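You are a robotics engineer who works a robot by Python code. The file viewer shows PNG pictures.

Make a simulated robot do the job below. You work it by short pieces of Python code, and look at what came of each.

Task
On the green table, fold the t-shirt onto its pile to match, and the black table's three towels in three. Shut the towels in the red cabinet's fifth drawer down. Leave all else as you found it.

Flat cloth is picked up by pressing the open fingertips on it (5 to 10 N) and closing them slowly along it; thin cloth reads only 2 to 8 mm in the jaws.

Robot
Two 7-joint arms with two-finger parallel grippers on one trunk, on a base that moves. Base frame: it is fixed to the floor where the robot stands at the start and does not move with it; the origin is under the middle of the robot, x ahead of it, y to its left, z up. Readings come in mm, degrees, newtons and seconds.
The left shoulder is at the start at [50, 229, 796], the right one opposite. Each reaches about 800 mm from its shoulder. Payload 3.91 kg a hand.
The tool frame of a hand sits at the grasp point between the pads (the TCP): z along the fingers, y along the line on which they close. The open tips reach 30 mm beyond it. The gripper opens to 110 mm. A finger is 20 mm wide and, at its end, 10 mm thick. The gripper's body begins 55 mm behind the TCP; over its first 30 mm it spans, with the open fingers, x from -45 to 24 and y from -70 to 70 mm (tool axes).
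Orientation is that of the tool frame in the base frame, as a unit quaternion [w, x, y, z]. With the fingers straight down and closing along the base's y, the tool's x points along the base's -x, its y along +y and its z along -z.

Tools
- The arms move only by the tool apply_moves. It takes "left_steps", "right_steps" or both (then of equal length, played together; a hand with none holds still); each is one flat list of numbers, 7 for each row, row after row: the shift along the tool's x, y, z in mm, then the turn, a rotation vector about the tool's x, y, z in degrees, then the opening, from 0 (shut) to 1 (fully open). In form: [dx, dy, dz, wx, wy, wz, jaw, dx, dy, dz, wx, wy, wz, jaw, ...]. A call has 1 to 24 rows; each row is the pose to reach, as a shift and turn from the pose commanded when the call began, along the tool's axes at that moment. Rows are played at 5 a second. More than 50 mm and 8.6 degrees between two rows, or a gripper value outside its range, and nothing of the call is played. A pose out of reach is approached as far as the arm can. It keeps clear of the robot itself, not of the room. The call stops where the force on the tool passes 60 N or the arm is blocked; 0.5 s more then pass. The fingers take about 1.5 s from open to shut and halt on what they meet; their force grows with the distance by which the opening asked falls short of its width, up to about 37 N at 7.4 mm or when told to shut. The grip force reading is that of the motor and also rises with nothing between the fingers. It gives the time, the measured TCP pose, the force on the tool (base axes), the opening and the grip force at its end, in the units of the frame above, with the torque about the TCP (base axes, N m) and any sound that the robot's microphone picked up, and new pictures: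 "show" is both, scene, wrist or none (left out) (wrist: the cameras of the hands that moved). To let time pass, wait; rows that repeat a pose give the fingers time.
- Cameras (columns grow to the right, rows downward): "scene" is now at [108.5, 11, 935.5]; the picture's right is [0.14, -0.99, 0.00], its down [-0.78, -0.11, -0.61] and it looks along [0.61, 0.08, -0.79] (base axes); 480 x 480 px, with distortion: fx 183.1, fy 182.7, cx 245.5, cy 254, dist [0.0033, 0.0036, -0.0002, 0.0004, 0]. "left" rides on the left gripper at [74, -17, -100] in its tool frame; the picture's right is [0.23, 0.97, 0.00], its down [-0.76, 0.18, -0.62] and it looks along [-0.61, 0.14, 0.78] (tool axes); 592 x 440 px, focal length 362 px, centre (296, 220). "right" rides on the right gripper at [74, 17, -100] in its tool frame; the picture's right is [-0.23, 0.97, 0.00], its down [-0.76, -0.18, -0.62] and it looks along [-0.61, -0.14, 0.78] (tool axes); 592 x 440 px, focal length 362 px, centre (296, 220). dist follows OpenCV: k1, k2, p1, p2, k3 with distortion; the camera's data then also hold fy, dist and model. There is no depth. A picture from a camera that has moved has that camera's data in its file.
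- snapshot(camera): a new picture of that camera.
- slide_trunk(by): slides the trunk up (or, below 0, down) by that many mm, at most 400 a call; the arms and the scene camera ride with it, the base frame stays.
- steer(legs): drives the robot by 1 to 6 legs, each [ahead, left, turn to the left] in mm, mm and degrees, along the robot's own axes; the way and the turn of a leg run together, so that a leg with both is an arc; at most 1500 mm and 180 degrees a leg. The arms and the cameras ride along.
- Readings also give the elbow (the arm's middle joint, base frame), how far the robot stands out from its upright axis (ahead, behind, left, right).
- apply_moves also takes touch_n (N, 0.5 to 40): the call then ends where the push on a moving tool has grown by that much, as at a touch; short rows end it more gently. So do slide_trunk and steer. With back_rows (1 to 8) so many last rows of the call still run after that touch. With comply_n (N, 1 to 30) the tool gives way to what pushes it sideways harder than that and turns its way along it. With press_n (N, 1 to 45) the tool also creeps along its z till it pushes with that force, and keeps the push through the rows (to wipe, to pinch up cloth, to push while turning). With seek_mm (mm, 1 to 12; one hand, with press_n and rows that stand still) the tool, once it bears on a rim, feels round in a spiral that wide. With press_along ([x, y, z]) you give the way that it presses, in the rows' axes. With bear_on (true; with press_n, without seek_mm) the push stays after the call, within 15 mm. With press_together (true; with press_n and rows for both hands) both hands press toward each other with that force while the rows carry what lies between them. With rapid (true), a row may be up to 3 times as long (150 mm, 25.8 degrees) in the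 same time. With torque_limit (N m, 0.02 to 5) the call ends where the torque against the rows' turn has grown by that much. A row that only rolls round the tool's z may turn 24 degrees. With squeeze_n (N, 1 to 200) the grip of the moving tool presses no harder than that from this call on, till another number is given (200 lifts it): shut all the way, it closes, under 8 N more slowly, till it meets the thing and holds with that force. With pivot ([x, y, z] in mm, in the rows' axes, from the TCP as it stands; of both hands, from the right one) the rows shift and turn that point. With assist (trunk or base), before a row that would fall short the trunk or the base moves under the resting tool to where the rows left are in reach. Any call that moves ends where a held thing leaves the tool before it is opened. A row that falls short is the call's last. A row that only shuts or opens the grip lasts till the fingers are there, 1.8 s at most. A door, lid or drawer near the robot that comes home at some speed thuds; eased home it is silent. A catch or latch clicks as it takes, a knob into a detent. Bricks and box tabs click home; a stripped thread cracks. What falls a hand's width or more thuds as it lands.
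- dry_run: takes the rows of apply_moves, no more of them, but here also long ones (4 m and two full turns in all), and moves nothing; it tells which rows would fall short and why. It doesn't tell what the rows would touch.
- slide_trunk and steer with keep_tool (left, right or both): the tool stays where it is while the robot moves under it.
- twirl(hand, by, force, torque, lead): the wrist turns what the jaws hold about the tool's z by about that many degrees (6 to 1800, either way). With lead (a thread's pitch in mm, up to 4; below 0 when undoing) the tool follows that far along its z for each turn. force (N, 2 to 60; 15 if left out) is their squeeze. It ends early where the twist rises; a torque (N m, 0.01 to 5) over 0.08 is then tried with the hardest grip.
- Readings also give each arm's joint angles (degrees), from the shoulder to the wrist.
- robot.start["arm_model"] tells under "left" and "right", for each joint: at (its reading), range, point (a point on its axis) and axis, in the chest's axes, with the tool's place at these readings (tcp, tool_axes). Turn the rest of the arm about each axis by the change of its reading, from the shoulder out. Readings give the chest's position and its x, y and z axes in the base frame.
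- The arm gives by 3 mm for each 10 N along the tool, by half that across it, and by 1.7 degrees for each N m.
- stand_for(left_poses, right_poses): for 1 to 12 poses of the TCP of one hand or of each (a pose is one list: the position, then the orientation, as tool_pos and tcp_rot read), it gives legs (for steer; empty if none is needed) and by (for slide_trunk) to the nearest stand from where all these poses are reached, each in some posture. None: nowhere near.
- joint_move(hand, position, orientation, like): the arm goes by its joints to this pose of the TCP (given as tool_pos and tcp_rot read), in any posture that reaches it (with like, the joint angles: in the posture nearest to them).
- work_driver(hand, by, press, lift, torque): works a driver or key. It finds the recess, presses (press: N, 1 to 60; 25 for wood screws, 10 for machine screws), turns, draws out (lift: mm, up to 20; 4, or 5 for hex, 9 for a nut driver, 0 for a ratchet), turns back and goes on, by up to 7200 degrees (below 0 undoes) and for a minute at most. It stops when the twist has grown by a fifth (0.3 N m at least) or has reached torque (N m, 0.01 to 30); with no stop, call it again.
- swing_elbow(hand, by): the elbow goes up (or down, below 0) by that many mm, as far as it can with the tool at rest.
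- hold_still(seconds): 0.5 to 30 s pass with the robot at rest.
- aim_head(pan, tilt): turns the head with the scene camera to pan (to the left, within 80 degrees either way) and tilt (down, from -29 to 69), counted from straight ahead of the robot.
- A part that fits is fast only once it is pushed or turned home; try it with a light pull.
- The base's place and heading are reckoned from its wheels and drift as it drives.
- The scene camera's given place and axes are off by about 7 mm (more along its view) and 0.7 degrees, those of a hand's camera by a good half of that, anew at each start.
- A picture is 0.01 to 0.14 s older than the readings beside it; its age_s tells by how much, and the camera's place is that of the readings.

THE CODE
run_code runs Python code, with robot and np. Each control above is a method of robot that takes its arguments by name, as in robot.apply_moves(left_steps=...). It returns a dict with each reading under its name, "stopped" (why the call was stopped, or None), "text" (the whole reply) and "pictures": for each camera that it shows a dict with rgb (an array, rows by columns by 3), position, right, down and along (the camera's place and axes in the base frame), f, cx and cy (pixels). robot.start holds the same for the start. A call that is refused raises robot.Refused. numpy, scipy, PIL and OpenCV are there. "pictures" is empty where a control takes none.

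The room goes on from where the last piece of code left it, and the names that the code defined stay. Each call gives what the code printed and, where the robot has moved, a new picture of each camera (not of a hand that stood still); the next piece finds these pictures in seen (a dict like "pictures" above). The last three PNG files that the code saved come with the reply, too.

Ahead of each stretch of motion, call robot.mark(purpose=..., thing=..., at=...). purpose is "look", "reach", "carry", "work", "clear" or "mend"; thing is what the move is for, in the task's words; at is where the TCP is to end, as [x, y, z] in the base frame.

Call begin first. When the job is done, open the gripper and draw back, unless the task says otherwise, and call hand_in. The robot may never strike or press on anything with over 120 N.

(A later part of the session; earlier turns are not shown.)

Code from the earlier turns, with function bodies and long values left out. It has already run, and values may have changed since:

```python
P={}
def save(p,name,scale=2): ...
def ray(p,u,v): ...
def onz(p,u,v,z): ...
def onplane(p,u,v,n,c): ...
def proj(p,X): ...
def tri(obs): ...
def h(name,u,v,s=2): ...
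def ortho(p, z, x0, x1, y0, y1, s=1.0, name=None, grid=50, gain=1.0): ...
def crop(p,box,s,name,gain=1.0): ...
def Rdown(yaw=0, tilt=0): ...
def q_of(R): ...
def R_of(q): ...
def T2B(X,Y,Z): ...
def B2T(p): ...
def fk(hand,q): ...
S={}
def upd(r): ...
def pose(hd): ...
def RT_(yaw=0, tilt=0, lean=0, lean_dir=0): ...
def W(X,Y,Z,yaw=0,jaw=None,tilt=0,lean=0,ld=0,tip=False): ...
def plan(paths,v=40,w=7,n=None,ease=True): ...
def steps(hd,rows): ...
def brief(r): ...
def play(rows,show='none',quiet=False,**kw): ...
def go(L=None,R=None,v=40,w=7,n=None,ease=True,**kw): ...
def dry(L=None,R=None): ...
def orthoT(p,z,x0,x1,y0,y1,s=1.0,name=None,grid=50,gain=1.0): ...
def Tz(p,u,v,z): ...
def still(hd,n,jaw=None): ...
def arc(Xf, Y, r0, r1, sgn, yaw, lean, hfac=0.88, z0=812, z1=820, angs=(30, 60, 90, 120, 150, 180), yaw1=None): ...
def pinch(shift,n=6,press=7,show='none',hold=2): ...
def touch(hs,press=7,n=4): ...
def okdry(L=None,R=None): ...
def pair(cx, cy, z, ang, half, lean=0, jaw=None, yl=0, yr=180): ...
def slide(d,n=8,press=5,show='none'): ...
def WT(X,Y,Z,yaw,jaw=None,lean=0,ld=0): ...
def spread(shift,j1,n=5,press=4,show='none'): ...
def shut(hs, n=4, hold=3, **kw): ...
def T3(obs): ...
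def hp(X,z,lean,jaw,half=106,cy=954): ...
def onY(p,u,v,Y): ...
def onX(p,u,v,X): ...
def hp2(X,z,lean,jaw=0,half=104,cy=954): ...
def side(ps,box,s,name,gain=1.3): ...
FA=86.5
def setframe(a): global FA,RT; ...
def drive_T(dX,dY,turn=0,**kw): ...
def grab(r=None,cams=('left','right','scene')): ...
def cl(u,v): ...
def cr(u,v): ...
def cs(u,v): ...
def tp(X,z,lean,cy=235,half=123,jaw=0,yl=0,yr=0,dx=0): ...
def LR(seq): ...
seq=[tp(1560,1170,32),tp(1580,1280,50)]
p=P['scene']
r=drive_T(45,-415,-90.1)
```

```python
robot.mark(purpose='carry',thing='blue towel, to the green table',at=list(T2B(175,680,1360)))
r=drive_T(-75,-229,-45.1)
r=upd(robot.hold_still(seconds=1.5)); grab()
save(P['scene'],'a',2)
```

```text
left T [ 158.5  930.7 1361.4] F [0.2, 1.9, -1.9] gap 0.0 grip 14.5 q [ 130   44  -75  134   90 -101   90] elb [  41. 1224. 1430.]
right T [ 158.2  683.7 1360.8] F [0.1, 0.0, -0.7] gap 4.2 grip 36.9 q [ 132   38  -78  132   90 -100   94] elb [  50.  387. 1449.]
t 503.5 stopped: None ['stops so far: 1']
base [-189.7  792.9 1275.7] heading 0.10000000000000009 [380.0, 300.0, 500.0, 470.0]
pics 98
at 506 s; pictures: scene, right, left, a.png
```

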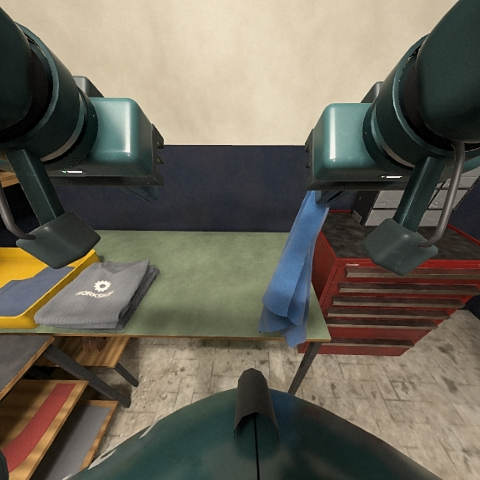

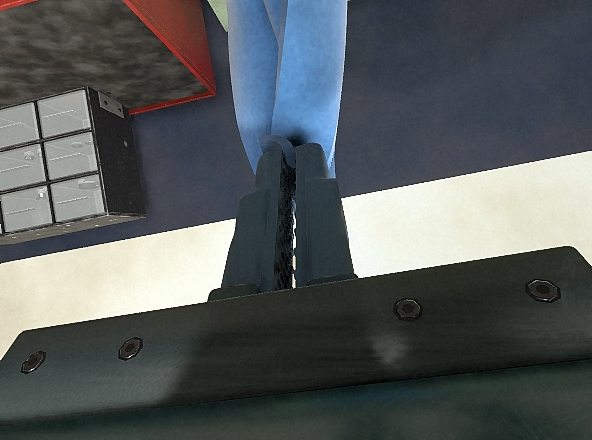

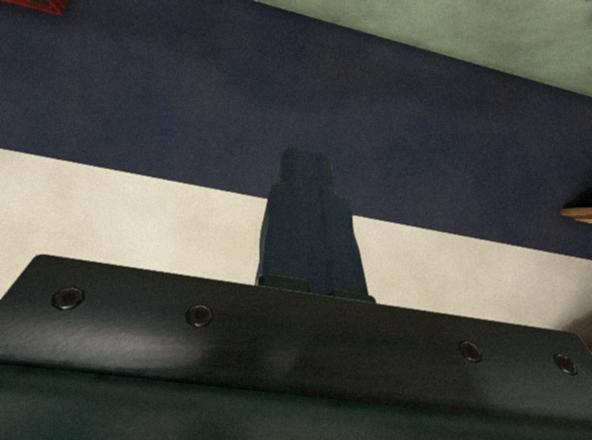

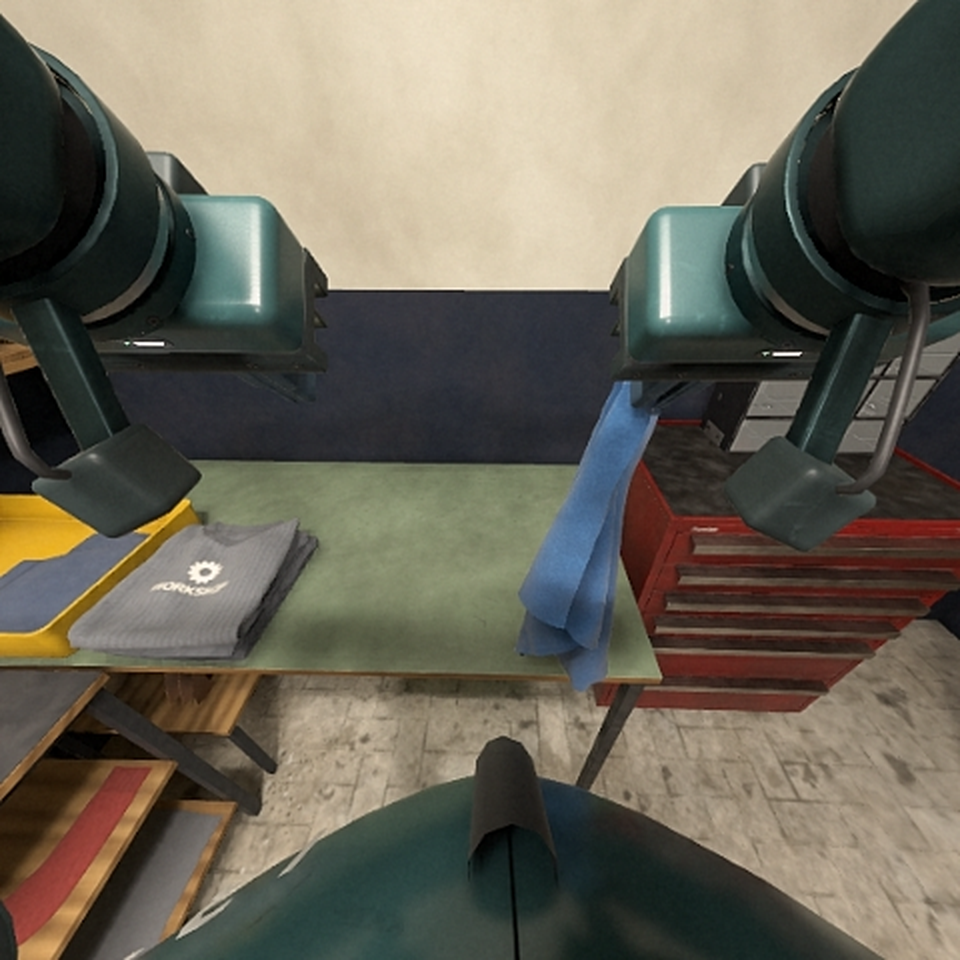

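```python
robot.mark(purpose='mend',thing='blue towel, take the slipped corner again',at=list(T2B(150,930,860)))
R=[WT(175,690,1240,20,0,lean=25),WT(160,710,1150,90,0,lean=0),WT(150,730,1130,190,0)]
L=[WT(180,960,1200,-30,0.3,lean=25),WT(170,960,1000,-80,0.5,lean=30,ld=-70),WT(150,880,875,-90,0.6,lean=85,ld=-90)]
if okdry(L,R):
    r=go(L,R,v=35,w=7)
    r=upd(robot.hold_still(seconds=1.0)); grab()
    save(P['left'],'a',1.6); crop(P['scene'],(170,220,370,420),4.5,'b',1.2)
```

```text
right hand would fall short: row 3 (row 3: the arm would meet the robot's body; short by 6.0 mm and 54.0 degrees; another posture of the arm reaches the last pose; with assist the robot looks for a place from which the rows are in reach)
at 506 s; pictures: scene
```

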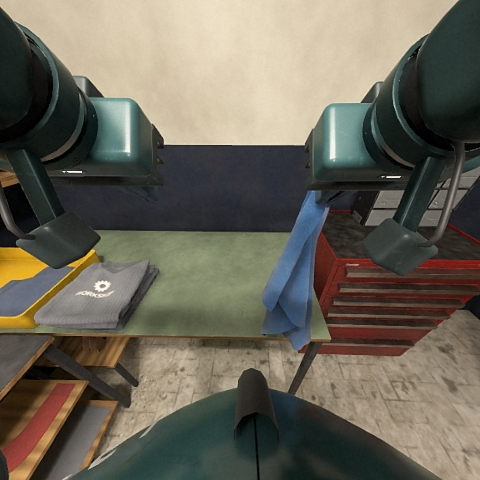

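```python
for z,ln,ld_ in((1130,15,45),(1130,25,45),(1080,10,45),(1060,0,0)):
    R=[WT(175,690,1240,20,0,lean=30),WT(165,710,z+20,90,0,lean=ln,ld=ld_),WT(155,730,z,190,0,lean=ln,ld=ld_)]
    print(z,ln,okdry(None,R))
```

```text
right hand would fall short: row 3 (row 3: joint 1, 3, 7 at its end (1 is at the shoulder); short by 6.0 mm and 52.0 degrees; another posture of the arm reaches the last pose; with assist the robot looks for a place from which the rows are in reach)
1130 15 False
right hand would fall short: row 3 (row 3: joint 6, 7 at its end (1 is at the shoulder); short by 12.0 mm and 100.0 degrees; another posture of the arm reaches the last pose; with assist the robot looks for a place from which the rows are in reach)
1130 25 False
right hand would fall short: row 3 (row 3: joint 6, 7 at its end (1 is at the shoulder); short by 12.0 mm and 101.0 degrees; another posture of the arm reaches the last pose; with assist the robot looks for a place from which the rows are in reach)
1080 10 False
right hand would fall short: row 3 (row 3: joint 6, 7 at its end (1 is at the shoulder); short by 12.0 mm and 100.0 degrees; another posture of the arm reaches the last pose; with assist the robot looks for a place from which the rows are in reach)
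1060 0 False
at 511 s; pictures: scene
```

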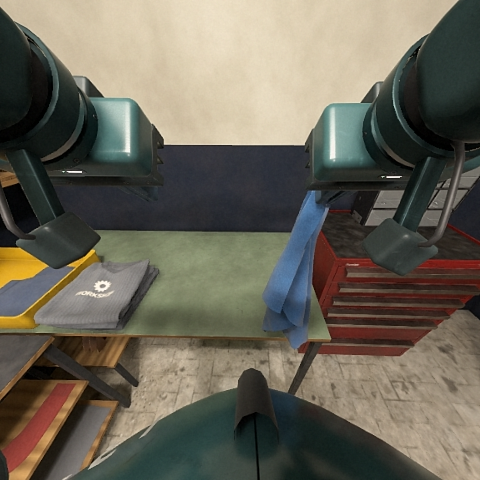

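```python
for z,ln,ld_ in((1130,0,0),(1130,15,45),(1080,0,0)):
    R=[WT(175,690,1240,20,0,lean=30),WT(165,710,z+20,90,0,lean=ln,ld=ld_),WT(160,720,z,130,0,lean=ln,ld=ld_),WT(155,730,z,168,0,lean=ln,ld=ld_)]
    print(z,ln,okdry(None,R))
```

```text
1130 0 True
1130 15 True
1080 0 True
at 513 s; pictures: scene
```

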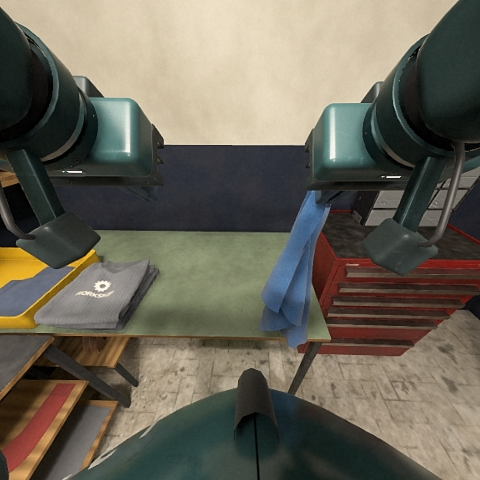

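```python
R=[WT(175,690,1240,20,0,lean=30),WT(165,710,1150,90,0),WT(155,730,1130,168,0)]
L=[WT(180,960,1200,-30,0.3,lean=25),WT(170,960,1000,-80,0.5,lean=30,ld=-70),WT(150,880,875,-90,0.6,lean=85,ld=-90)]
if okdry(L,R):
    r=go(L,R,v=35,w=7)
    r=upd(robot.hold_still(seconds=1.0)); grab()
    save(P['left'],'a',1.6); crop(P['scene'],(170,220,370,420),4.5,'b',1.2)
```

```text
left T [149.3 910.  878. ] F [0.8, 1.2, -2.8] gap 64.6 grip 0.1 q [  18   46  -61   83  152  -57 -125] elb [ -58. 1235. 1064.]
right T [ 154.7  729.8 1159.3] F [0.3, -0.1, -0.6] gap 3.8 grip 37.1 q [ 96  29 -82 119 100 -97 -77] elb [ 141.  432. 1310.]
t 520.5 stopped: None ["left joints allow a turn about the tool's z of: [60.0, -300.0]", "right joints allow a turn about the tool's z of: [290.0, -90.0]", 'stops so far: 1']
pics 99
at 522 s; pictures: scene, right, left, a.png, b.png
```

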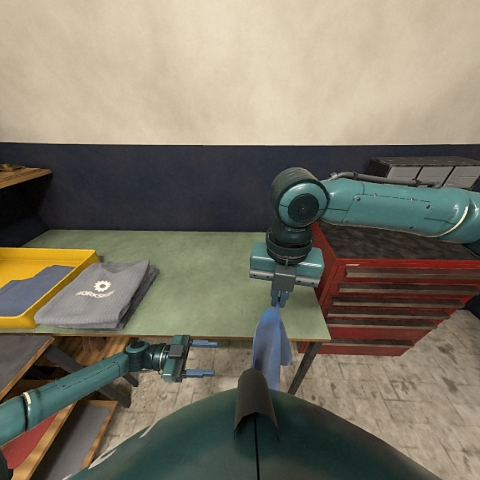

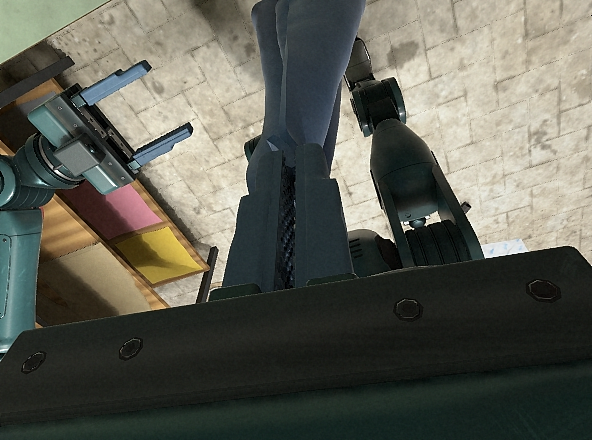

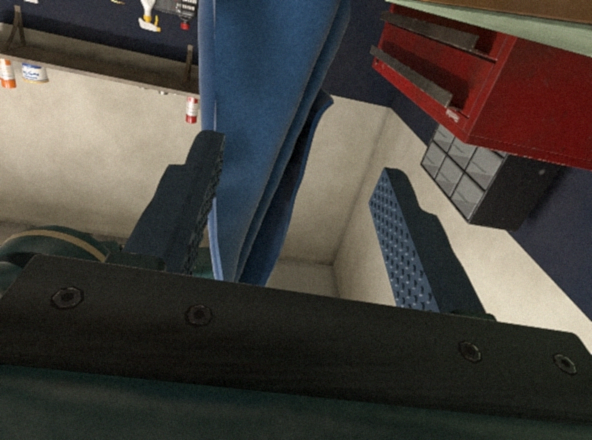

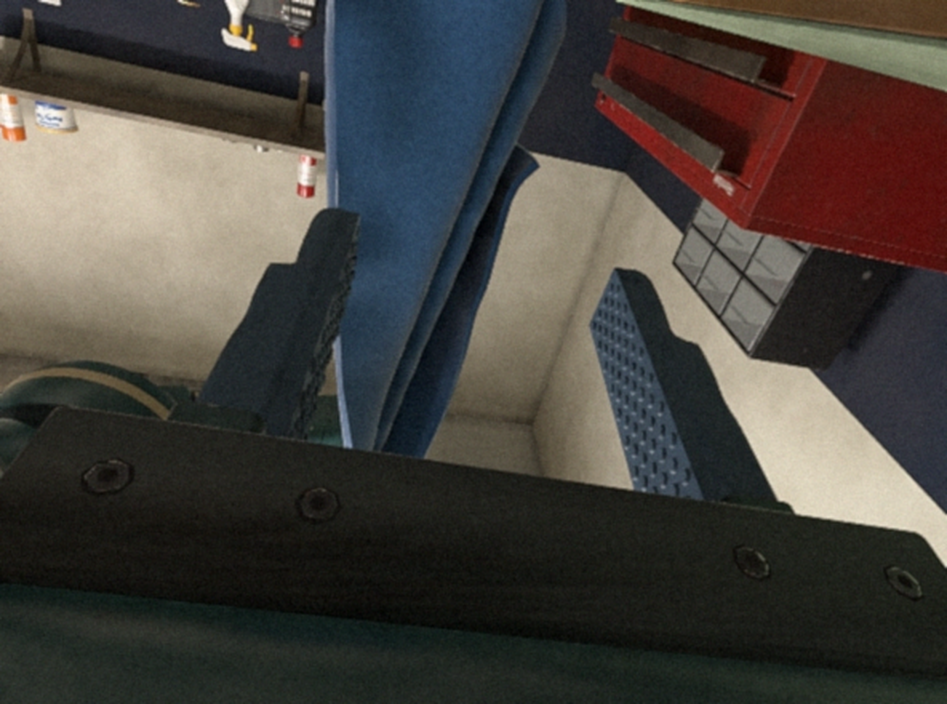

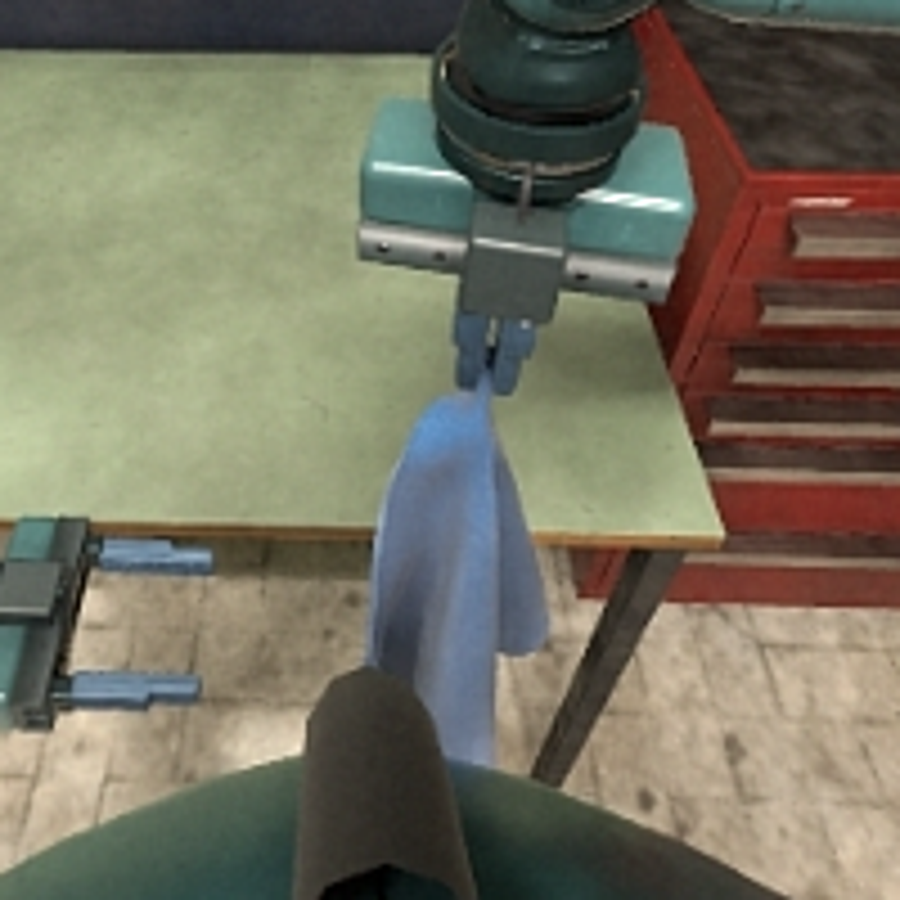

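```python
crop(P['left'],(230,40,380,290),4,'a',2.2); crop(P['right'],(220,0,400,200),5,'b',1.8)
p,R_=pose('right'); tip=B2T(p+30*R_[:,2])
for uv in((323,92),(336,105)):
  for Y in(680,700,720,740,760,780):
    q=onY(P['left'],*uv,Y); print(uv,q,round(np.linalg.norm(q-tip)),proj(P['right'],T2B(*q)[None]).round(0),proj(P['scene'],T2B(*q)[None]).round(0))
```

```text
(323, 92) [181. 680. 888.] 248 [[334. -23.]] [[285. 350.]]
(323, 92) [178. 700. 883.] 249 [[314.  -9.]] [[278. 352.]]
(323, 92) [175. 720. 879.] 251 [[295.   5.]] [[271. 353.]]
(323, 92) [172. 740. 875.] 255 [[277.  18.]] [[264. 355.]]
(323, 92) [170. 760. 870.] 262 [[259.  29.]] [[257. 356.]]
(323, 92) [167. 780. 866.] 268 [[243.  41.]] [[250. 358.]]
(336, 105) [196. 680. 896.] 242 [[328. -43.]] [[284. 343.]]
(336, 105) [192. 700. 891.] 243 [[307. -25.]] [[277. 345.]]
(336, 105) [188. 720. 887.] 245 [[288.  -9.]] [[270. 347.]]
(336, 105) [185. 740. 882.] 249 [[270.   5.]] [[264. 349.]]
(336, 105) [181. 760. 877.] 256 [[253.  19.]] [[257. 351.]]
(336, 105) [177. 780. 872.] 263 [[237.  32.]] [[250. 354.]]
at 522 s; pictures: a.png, b.png
```

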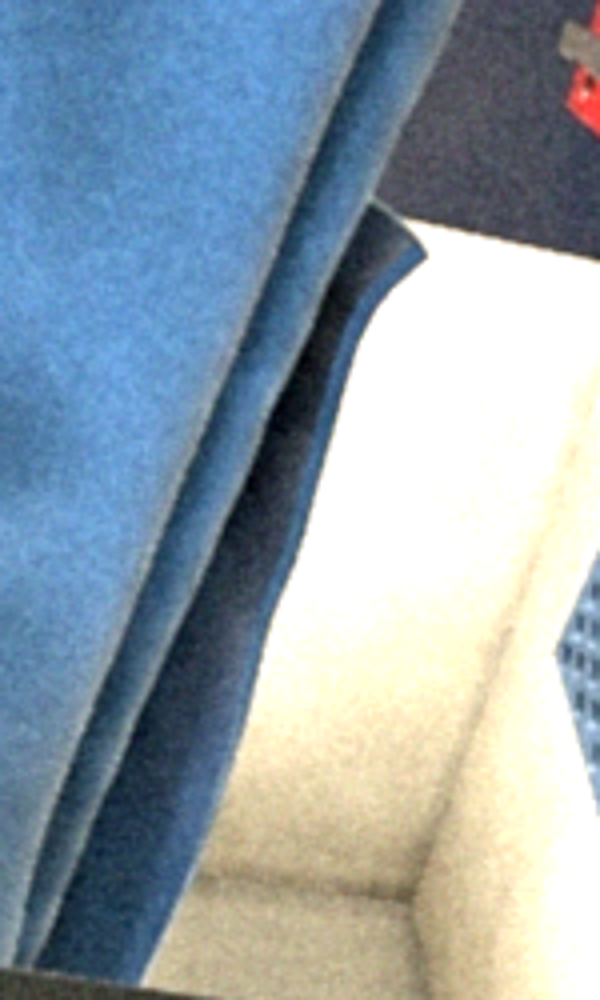

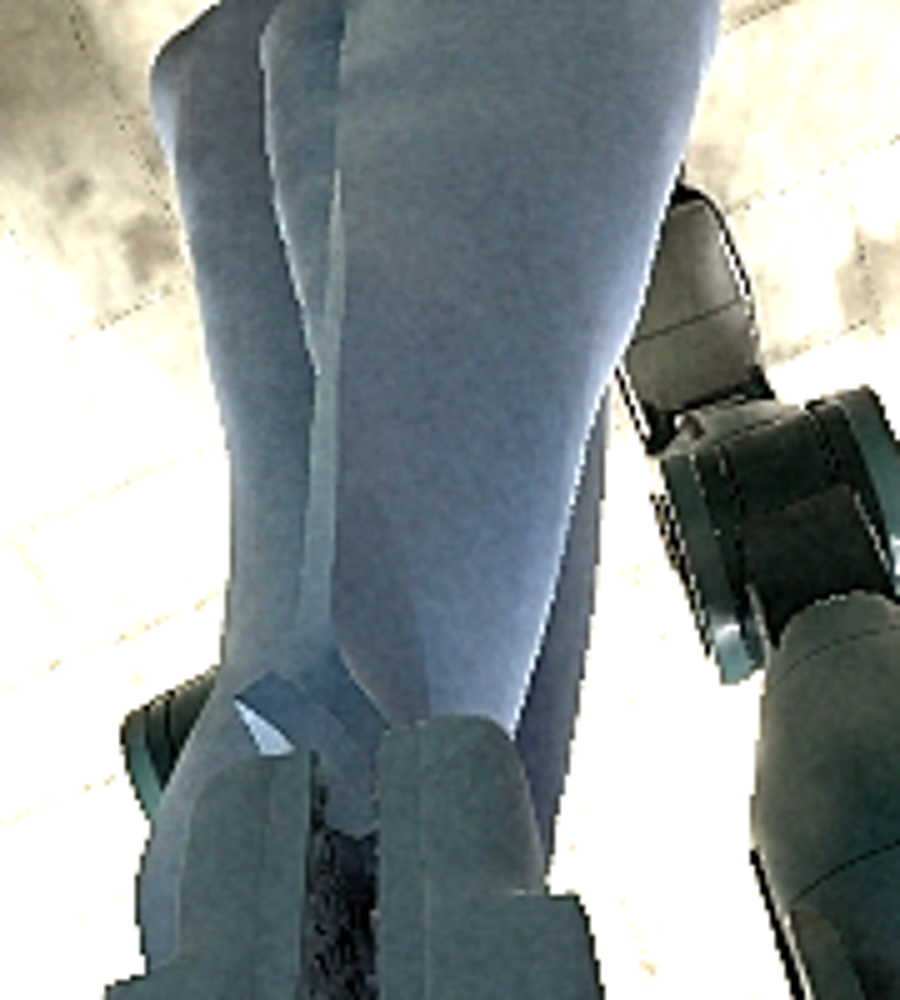

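```python
L=[WT(200,790,893,-90,0.36,lean=88,ld=-98)]
if okdry(L):
    r=go(L,v=25,show='both'); grab(r)
    save(P['left'],'a',1.8); crop(P['right'],(150,0,400,200),4,'b',1.5)
```

```text
left T [204.  819.7 893.7] F [0.9, 1.6, -2.7] gap 41.0 grip 0.0 q [  27   28  -58   69  140  -64 -106] elb [  -0. 1152. 1029.]
right T [ 154.7  729.8 1159.5] F [0.2, 0.1, -0.6] gap 3.8 grip 37.2 q [ 96  29 -82 119 100 -97 -77] elb [ 141.  432. 1310.]
t 524.8 stopped: None ["left joints allow a turn about the tool's z of: [70.0, -290.0]", 'stops so far: 1']
pics 100
at 525 s; pictures: scene, left, a.png, b.png
```

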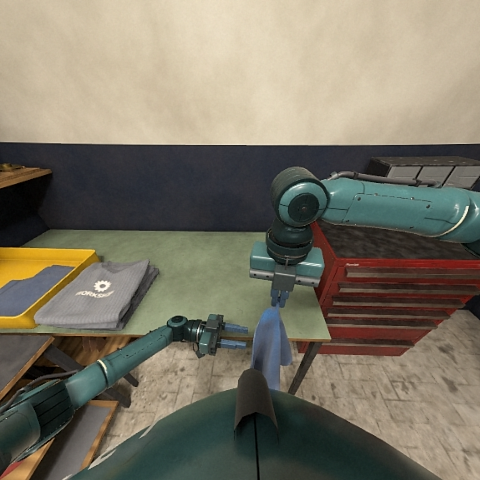

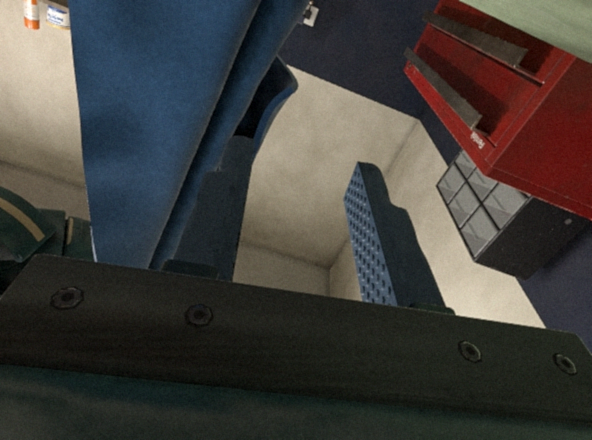

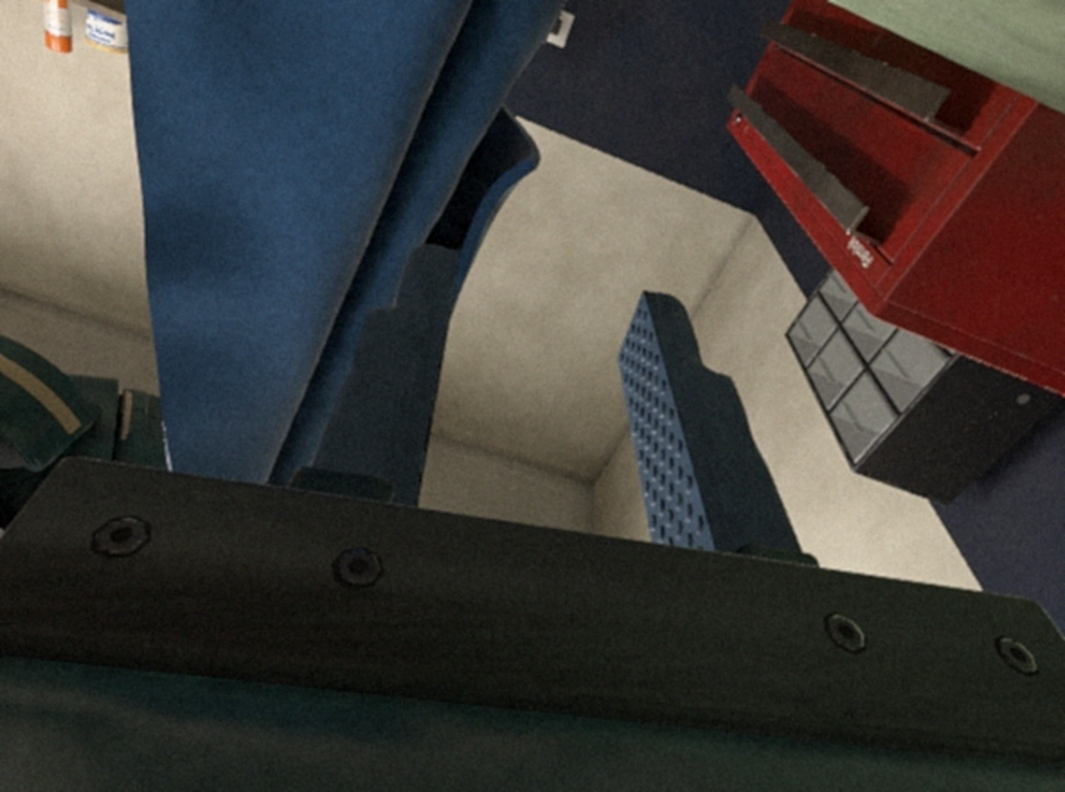

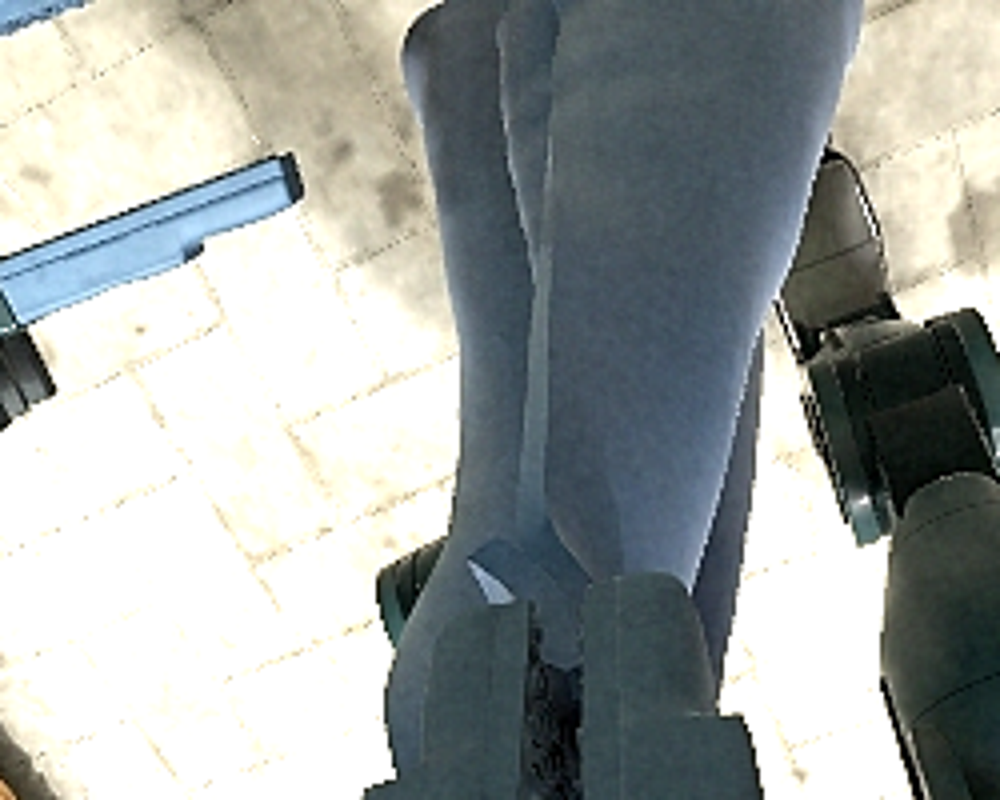

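```python
print('corner',T3([(P['left99'],336.5,104),(P['left100'],299.5,86)]))
for Y in(720,735,750):
    print(Y,'pleat',onY(P['left100'],272,70,Y),onY(P['left100'],250,108,Y),'edge',onY(P['left100'],280,108,Y),onY(P['left100'],265,135,Y))
print('long edge',[onY(P['left100'],280,58,Y) for Y in(670,685,700)])
```

```text
corner (array([189., 717., 884.]), [2.3, 2.3])
720 pleat [172. 720. 879.] [167. 720. 903.] edge [183. 720. 896.] [180. 720. 915.]
735 pleat [173. 735. 875.] [168. 735. 898.] edge [183. 735. 891.] [181. 735. 909.]
750 pleat [175. 750. 871.] [170. 750. 892.] edge [184. 750. 886.] [181. 750. 902.]
long edge [array([170., 670., 883.]), array([171., 685., 879.]), array([172., 700., 876.])]
at 525 s; pictures: none, as the robot has not moved
```

```python
L=[WT(208,750,905,-108,0.36,lean=77,ld=-108),WT(202,714,897,-110,0.36,lean=75,ld=-110),WT(191,680,889,-112,0.36,lean=75,ld=-112)]
if okdry(L):
    r=go(L,v=18,show='both'); grab(r)
    save(P['left'],'a',1.8); crop(P['right'],(150,0,400,200),4,'b',1.5)
```

```text
left T [201.8 706.3 896.6] F [0.6, 0.7, -1.8] gap 41.0 grip 0.2 q [  40   13  -69   61  125  -63 -102] elb [  66. 1071. 1047.]
right T [ 154.8  729.8 1159.4] F [0.3, 0.1, -0.6] gap 3.8 grip 36.8 q [ 96  29 -82 119 100 -97 -77] elb [ 141.  432. 1310.]
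t 527.4 stopped: None ["left joints allow a turn about the tool's z of: [70.0, -290.0]", 'stops so far: 1']
pics 101
at 528 s; pictures: scene, left, a.png, b.png
```

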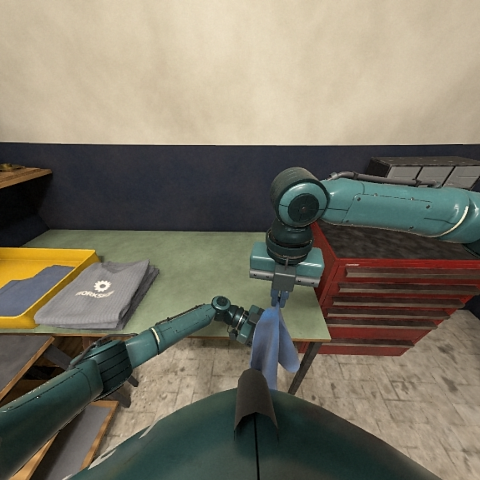

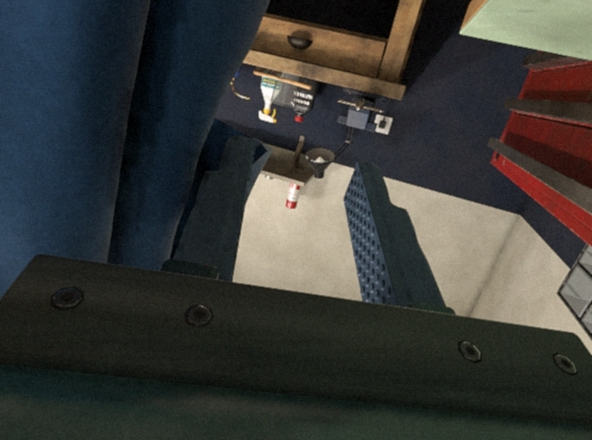

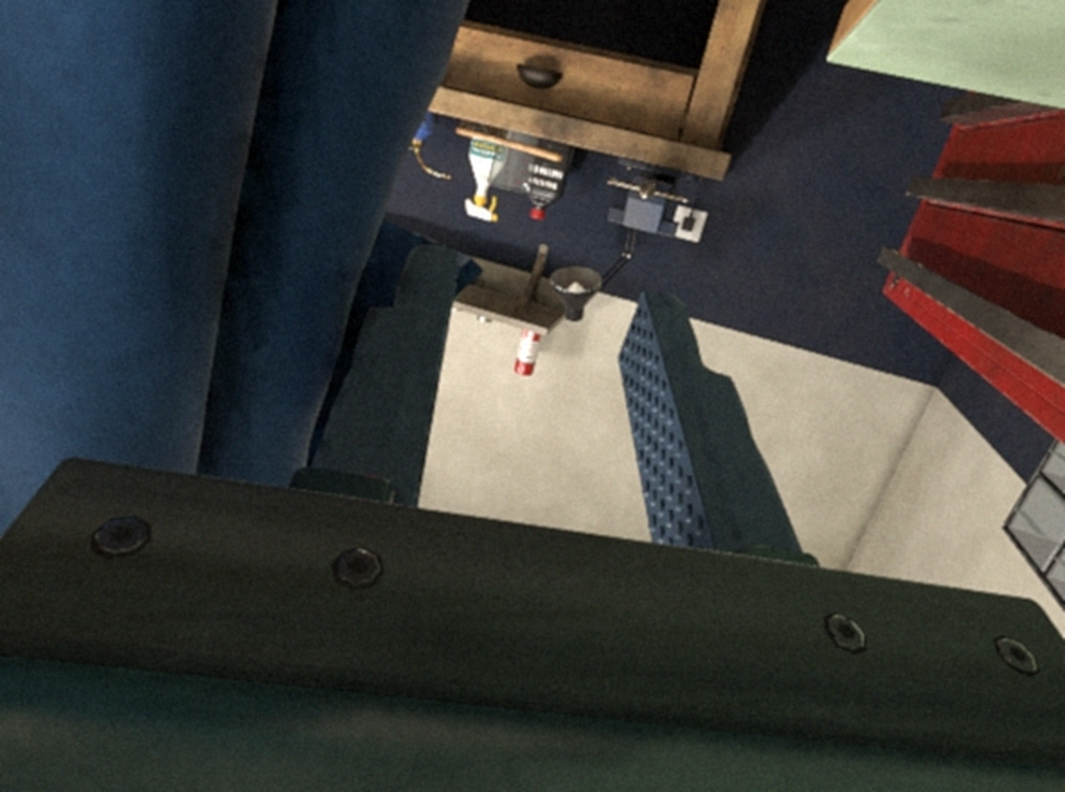

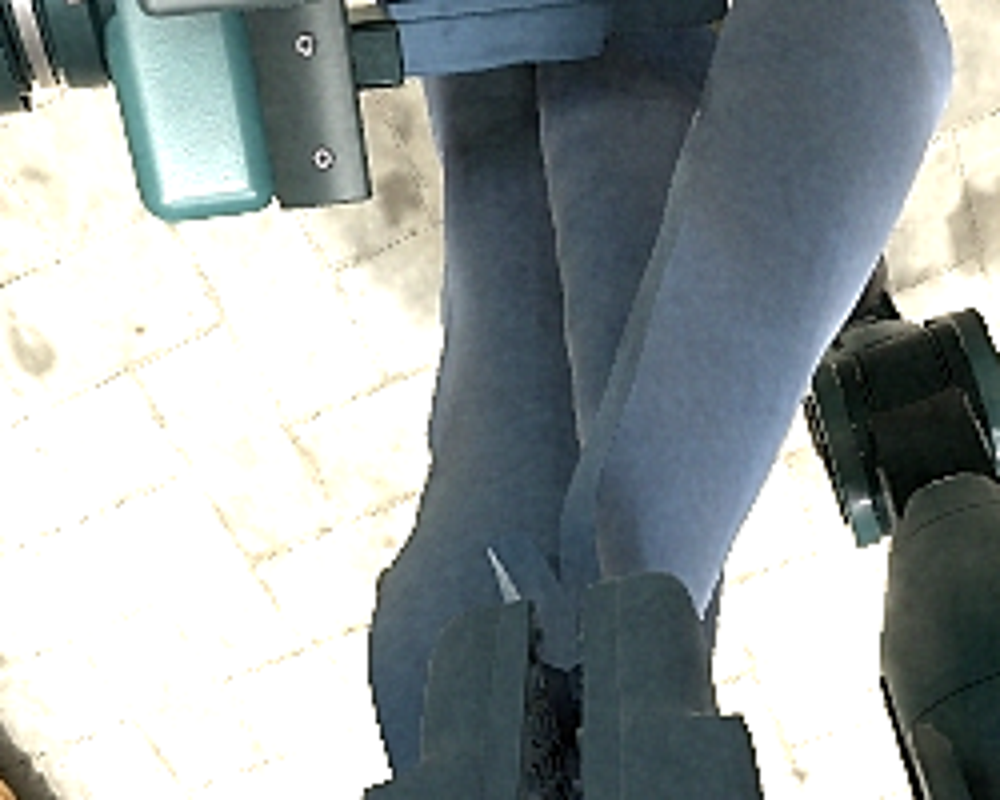

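```python
L=[WT(203,722,896,-110,0.36,lean=75,ld=-110),WT(190,724,893,-110,0.36,lean=75,ld=-110),WT(178,688,886,-112,0.36,lean=75,ld=-112)]
if okdry(L):
    r=go(L,v=14,show='both'); grab(r)
    save(P['left'],'a',1.8); crop(P['right'],(150,0,400,200),4,'b',1.5)
```

```text
left T [189.6 715.8 894.6] F [0.8, 1.1, -1.9] gap 41.0 grip 0.1 q [  39   15  -69   66  125  -62 -101] elb [  58. 1086. 1043.]
right T [ 154.7  729.8 1159.4] F [0.2, -0.1, -0.7] gap 3.8 grip 37.1 q [ 96  29 -82 119 100 -97 -77] elb [ 141.  432. 1310.]
t 534.4 stopped: None ["left joints allow a turn about the tool's z of: [70.0, -290.0]", 'stops so far: 1']
pics 102
at 535 s; pictures: scene, left, a.png, b.png
```

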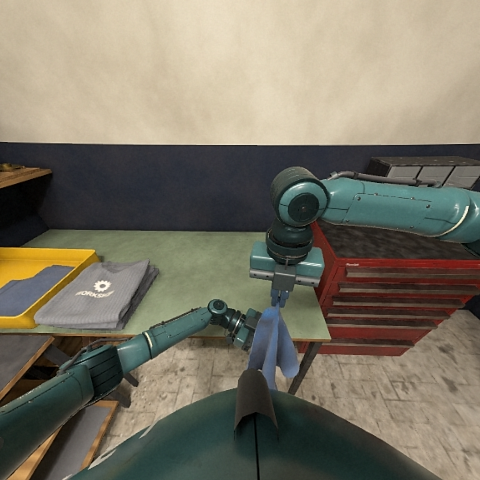

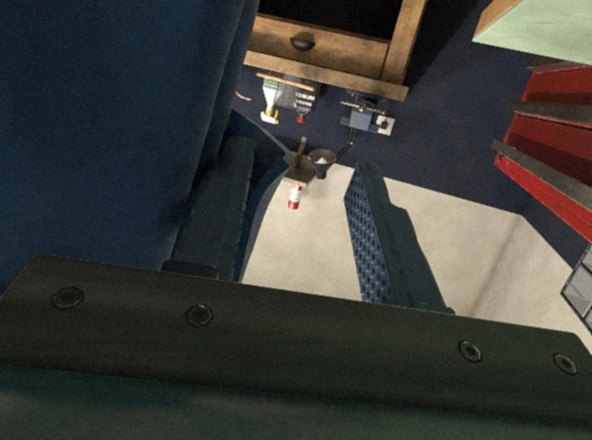

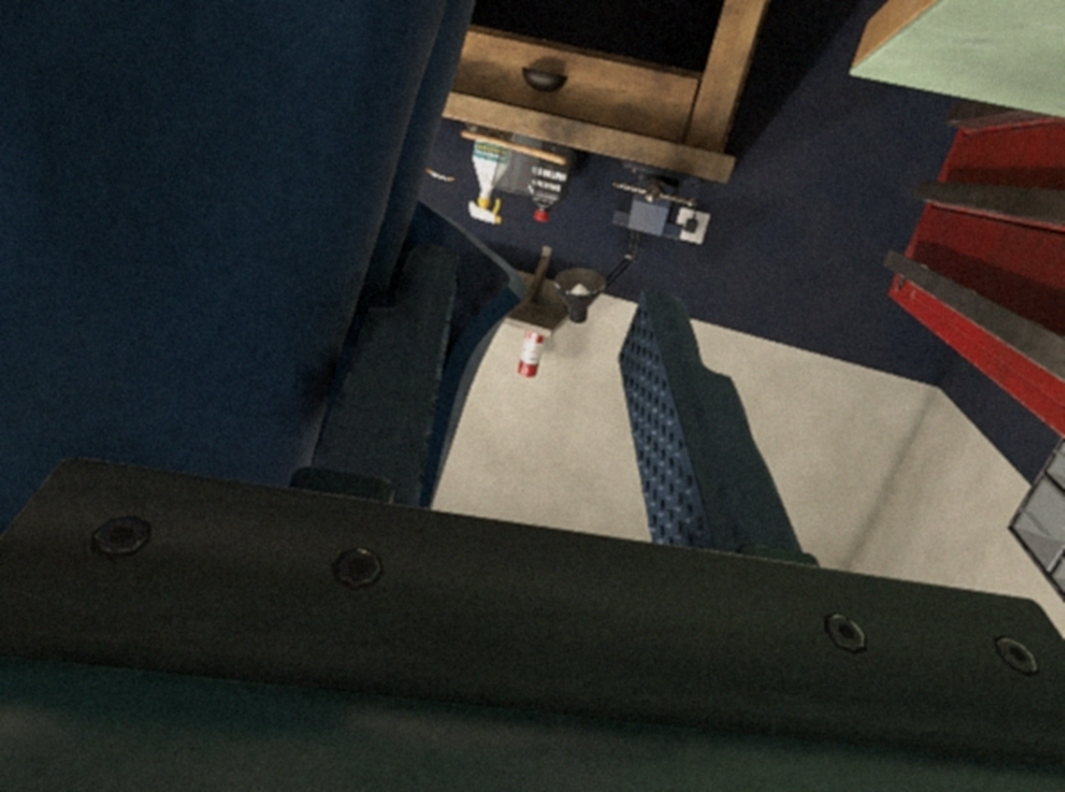

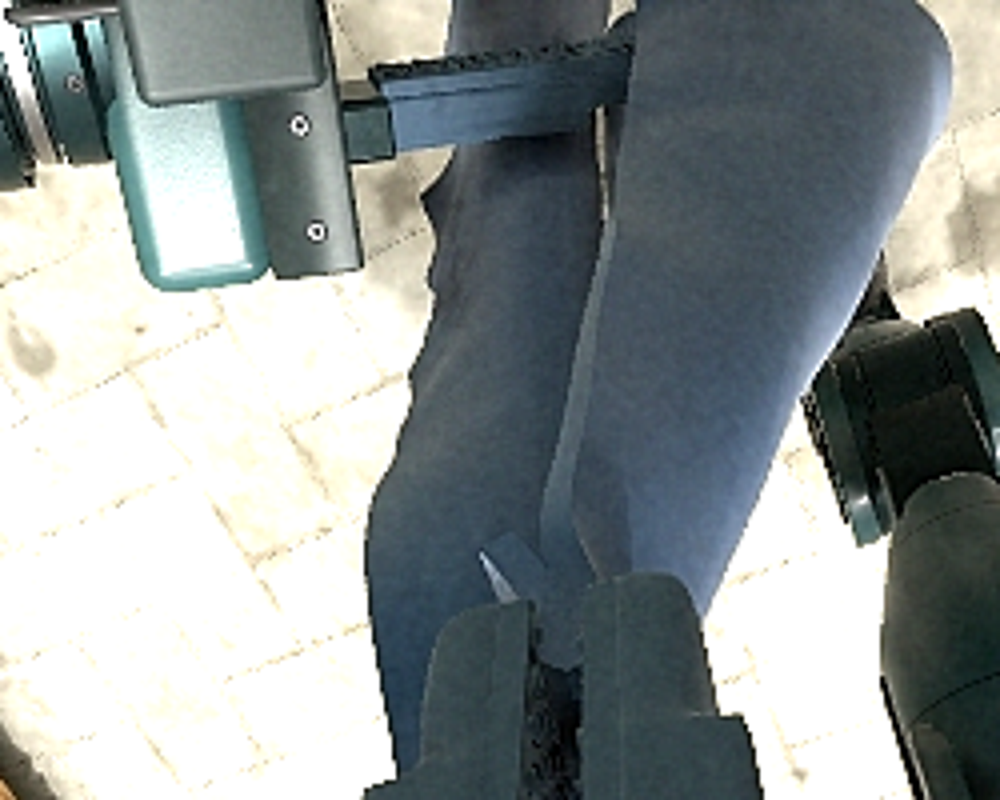

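```python
def intool(hd,p,u,v,zt):
    o,w=ray(p,u,v); tp_,R_=pose(hd); o=R_.T@(o-tp_); w=R_.T@w; return (o+w*(zt-o[2])/w[2]).round(0)
for zt in(0,10,20,30): print(zt,intool('left',P['left'],292,161,zt),intool('left',P['left'],262,200,zt))
tp_,R_=pose('left')
for q in([-10,-20,30],[-10,-20,20],[-10,-20,10],[-10,-20,0],[-10,-20,-20]): print(q,(proj(P['right'],(tp_+R_@np.array(q,float))[None])[0]-[150,0])*4)
```

```text
0 [18. -6. -0.] [  2. -13.   0.]
10 [13. -5. 10.] [ -6. -12.  10.]
20 [ 7. -4. 20.] [-13. -12.  20.]
30 [ 2. -3. 30.] [-20. -11.  30.]
[-10, -20, 30] [715.6  50.2]
[-10, -20, 20] [672.3  55. ]
[-10, -20, 10] [628.5  59.9]
[-10, -20, 0] [584.2  64.8]
[-10, -20, -20] [494.1  74.8]
at 535 s; pictures: none, as the robot has not moved
```

```python
tp_,R_=pose('left')
L=[(tp_+R_@np.array([5,-2,13.]),R_,0.3),(tp_+R_@np.array([6,-8,15.]),R_,0.12),(tp_+R_@np.array([6,-9,15.]),R_,0.0)]
r=go(L,v=8); r=shut(['left'],hold=2,show='both'); grab(r)
save(P['left'],'a',1.8)
```

```text
left T [175.7 706.7 885.1] F [0.6, 0.8, -1.6] gap 2.3 grip 36.9 q [  38   15  -71   66  125  -59 -102] elb [  55. 1084. 1040.]
right T [ 154.8  729.7 1159.4] F [0.3, -0.2, -0.7] gap 3.8 grip 36.5 q [ 96  29 -82 119 100 -97 -77] elb [ 141.  432. 1310.]
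t 540.1 stopped: None ["left joints allow a turn about the tool's z of: [70.0, -290.0]", 'stops so far: 1']
left T [175.9 707.  885. ] F [0.6, 1.1, -1.4] gap 2.3 grip 37.7 q [  38   15  -71   66  125  -59 -102] elb [  55. 1084. 1040.]
right T [ 154.8  729.7 1159.4] F [0.0, -0.1, -0.7] gap 3.8 grip 37.5 q [ 96  29 -82 119 100 -97 -77] elb [ 141.  432. 1310.]
t 540.7 stopped: None ["left joints allow a turn about the tool's z of: [70.0, -290.0]", 'stops so far: 1']
pics 103
at 541 s; pictures: scene, left, a.png
```

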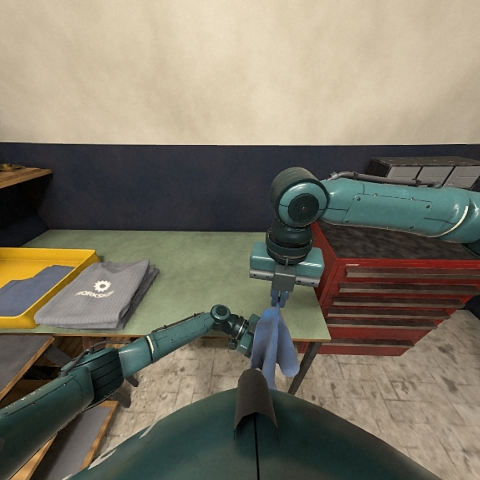

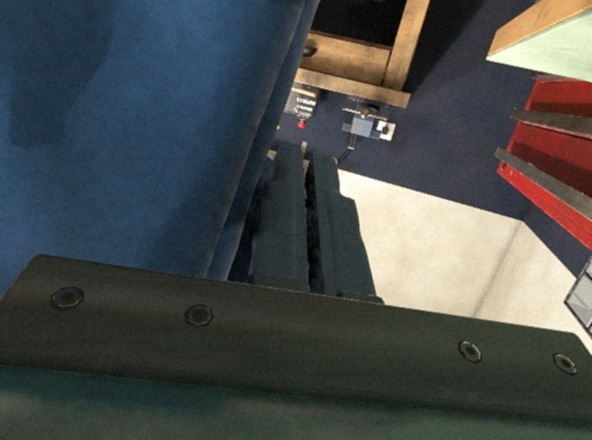

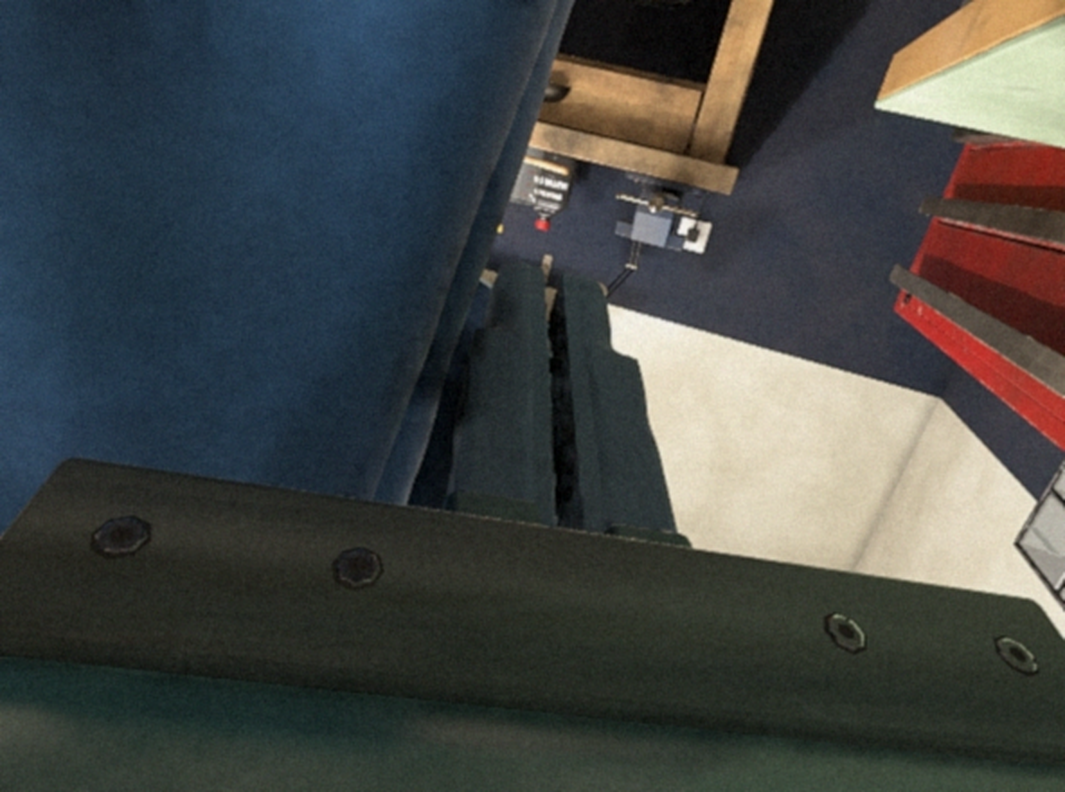

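```python
robot.mark(purpose='mend',thing='blue towel, spread by two corners',at=list(T2B(168,825,1090)))
L=[WT(180,760,900,-100,0,lean=60,ld=-100),WT(175,812,975,-92,0,lean=30,ld=-92),WT(170,826,1060,-90,0)]
R=[WT(160,700,1110,120,0),WT(162,645,1095,60,0),WT(165,594,1080,0,0)]
if okdry(L,R):
    r=go(L,R,v=30,w=7,show='both'); grab(r)
    save(P['left'],'a',1.6); crop(P['scene'],(150,220,370,420),4.3,'b',1.2)
```

```text
left T [ 170.6  825.7 1090.3] F [-0.3, -0.4, -0.7] gap 2.3 grip 36.9 q [ 91  23 -90 114  91 -90   1] elb [ 155. 1126. 1282.]
right T [ 165.3  594.6 1109.9] F [0.2, 0.9, -0.2] gap 3.8 grip 36.9 q [ 97  56 -93 127  95 -90  71] elb [  50.  318. 1298.]
t 547.2 stopped: None ["left joints allow a turn about the tool's z of: [170.0, -170.0]", "right joints allow a turn about the tool's z of: [100.0, -240.0]", 'stops so far: 1']
pics 104
at 548 s; pictures: scene, right, left, a.png, b.png
```

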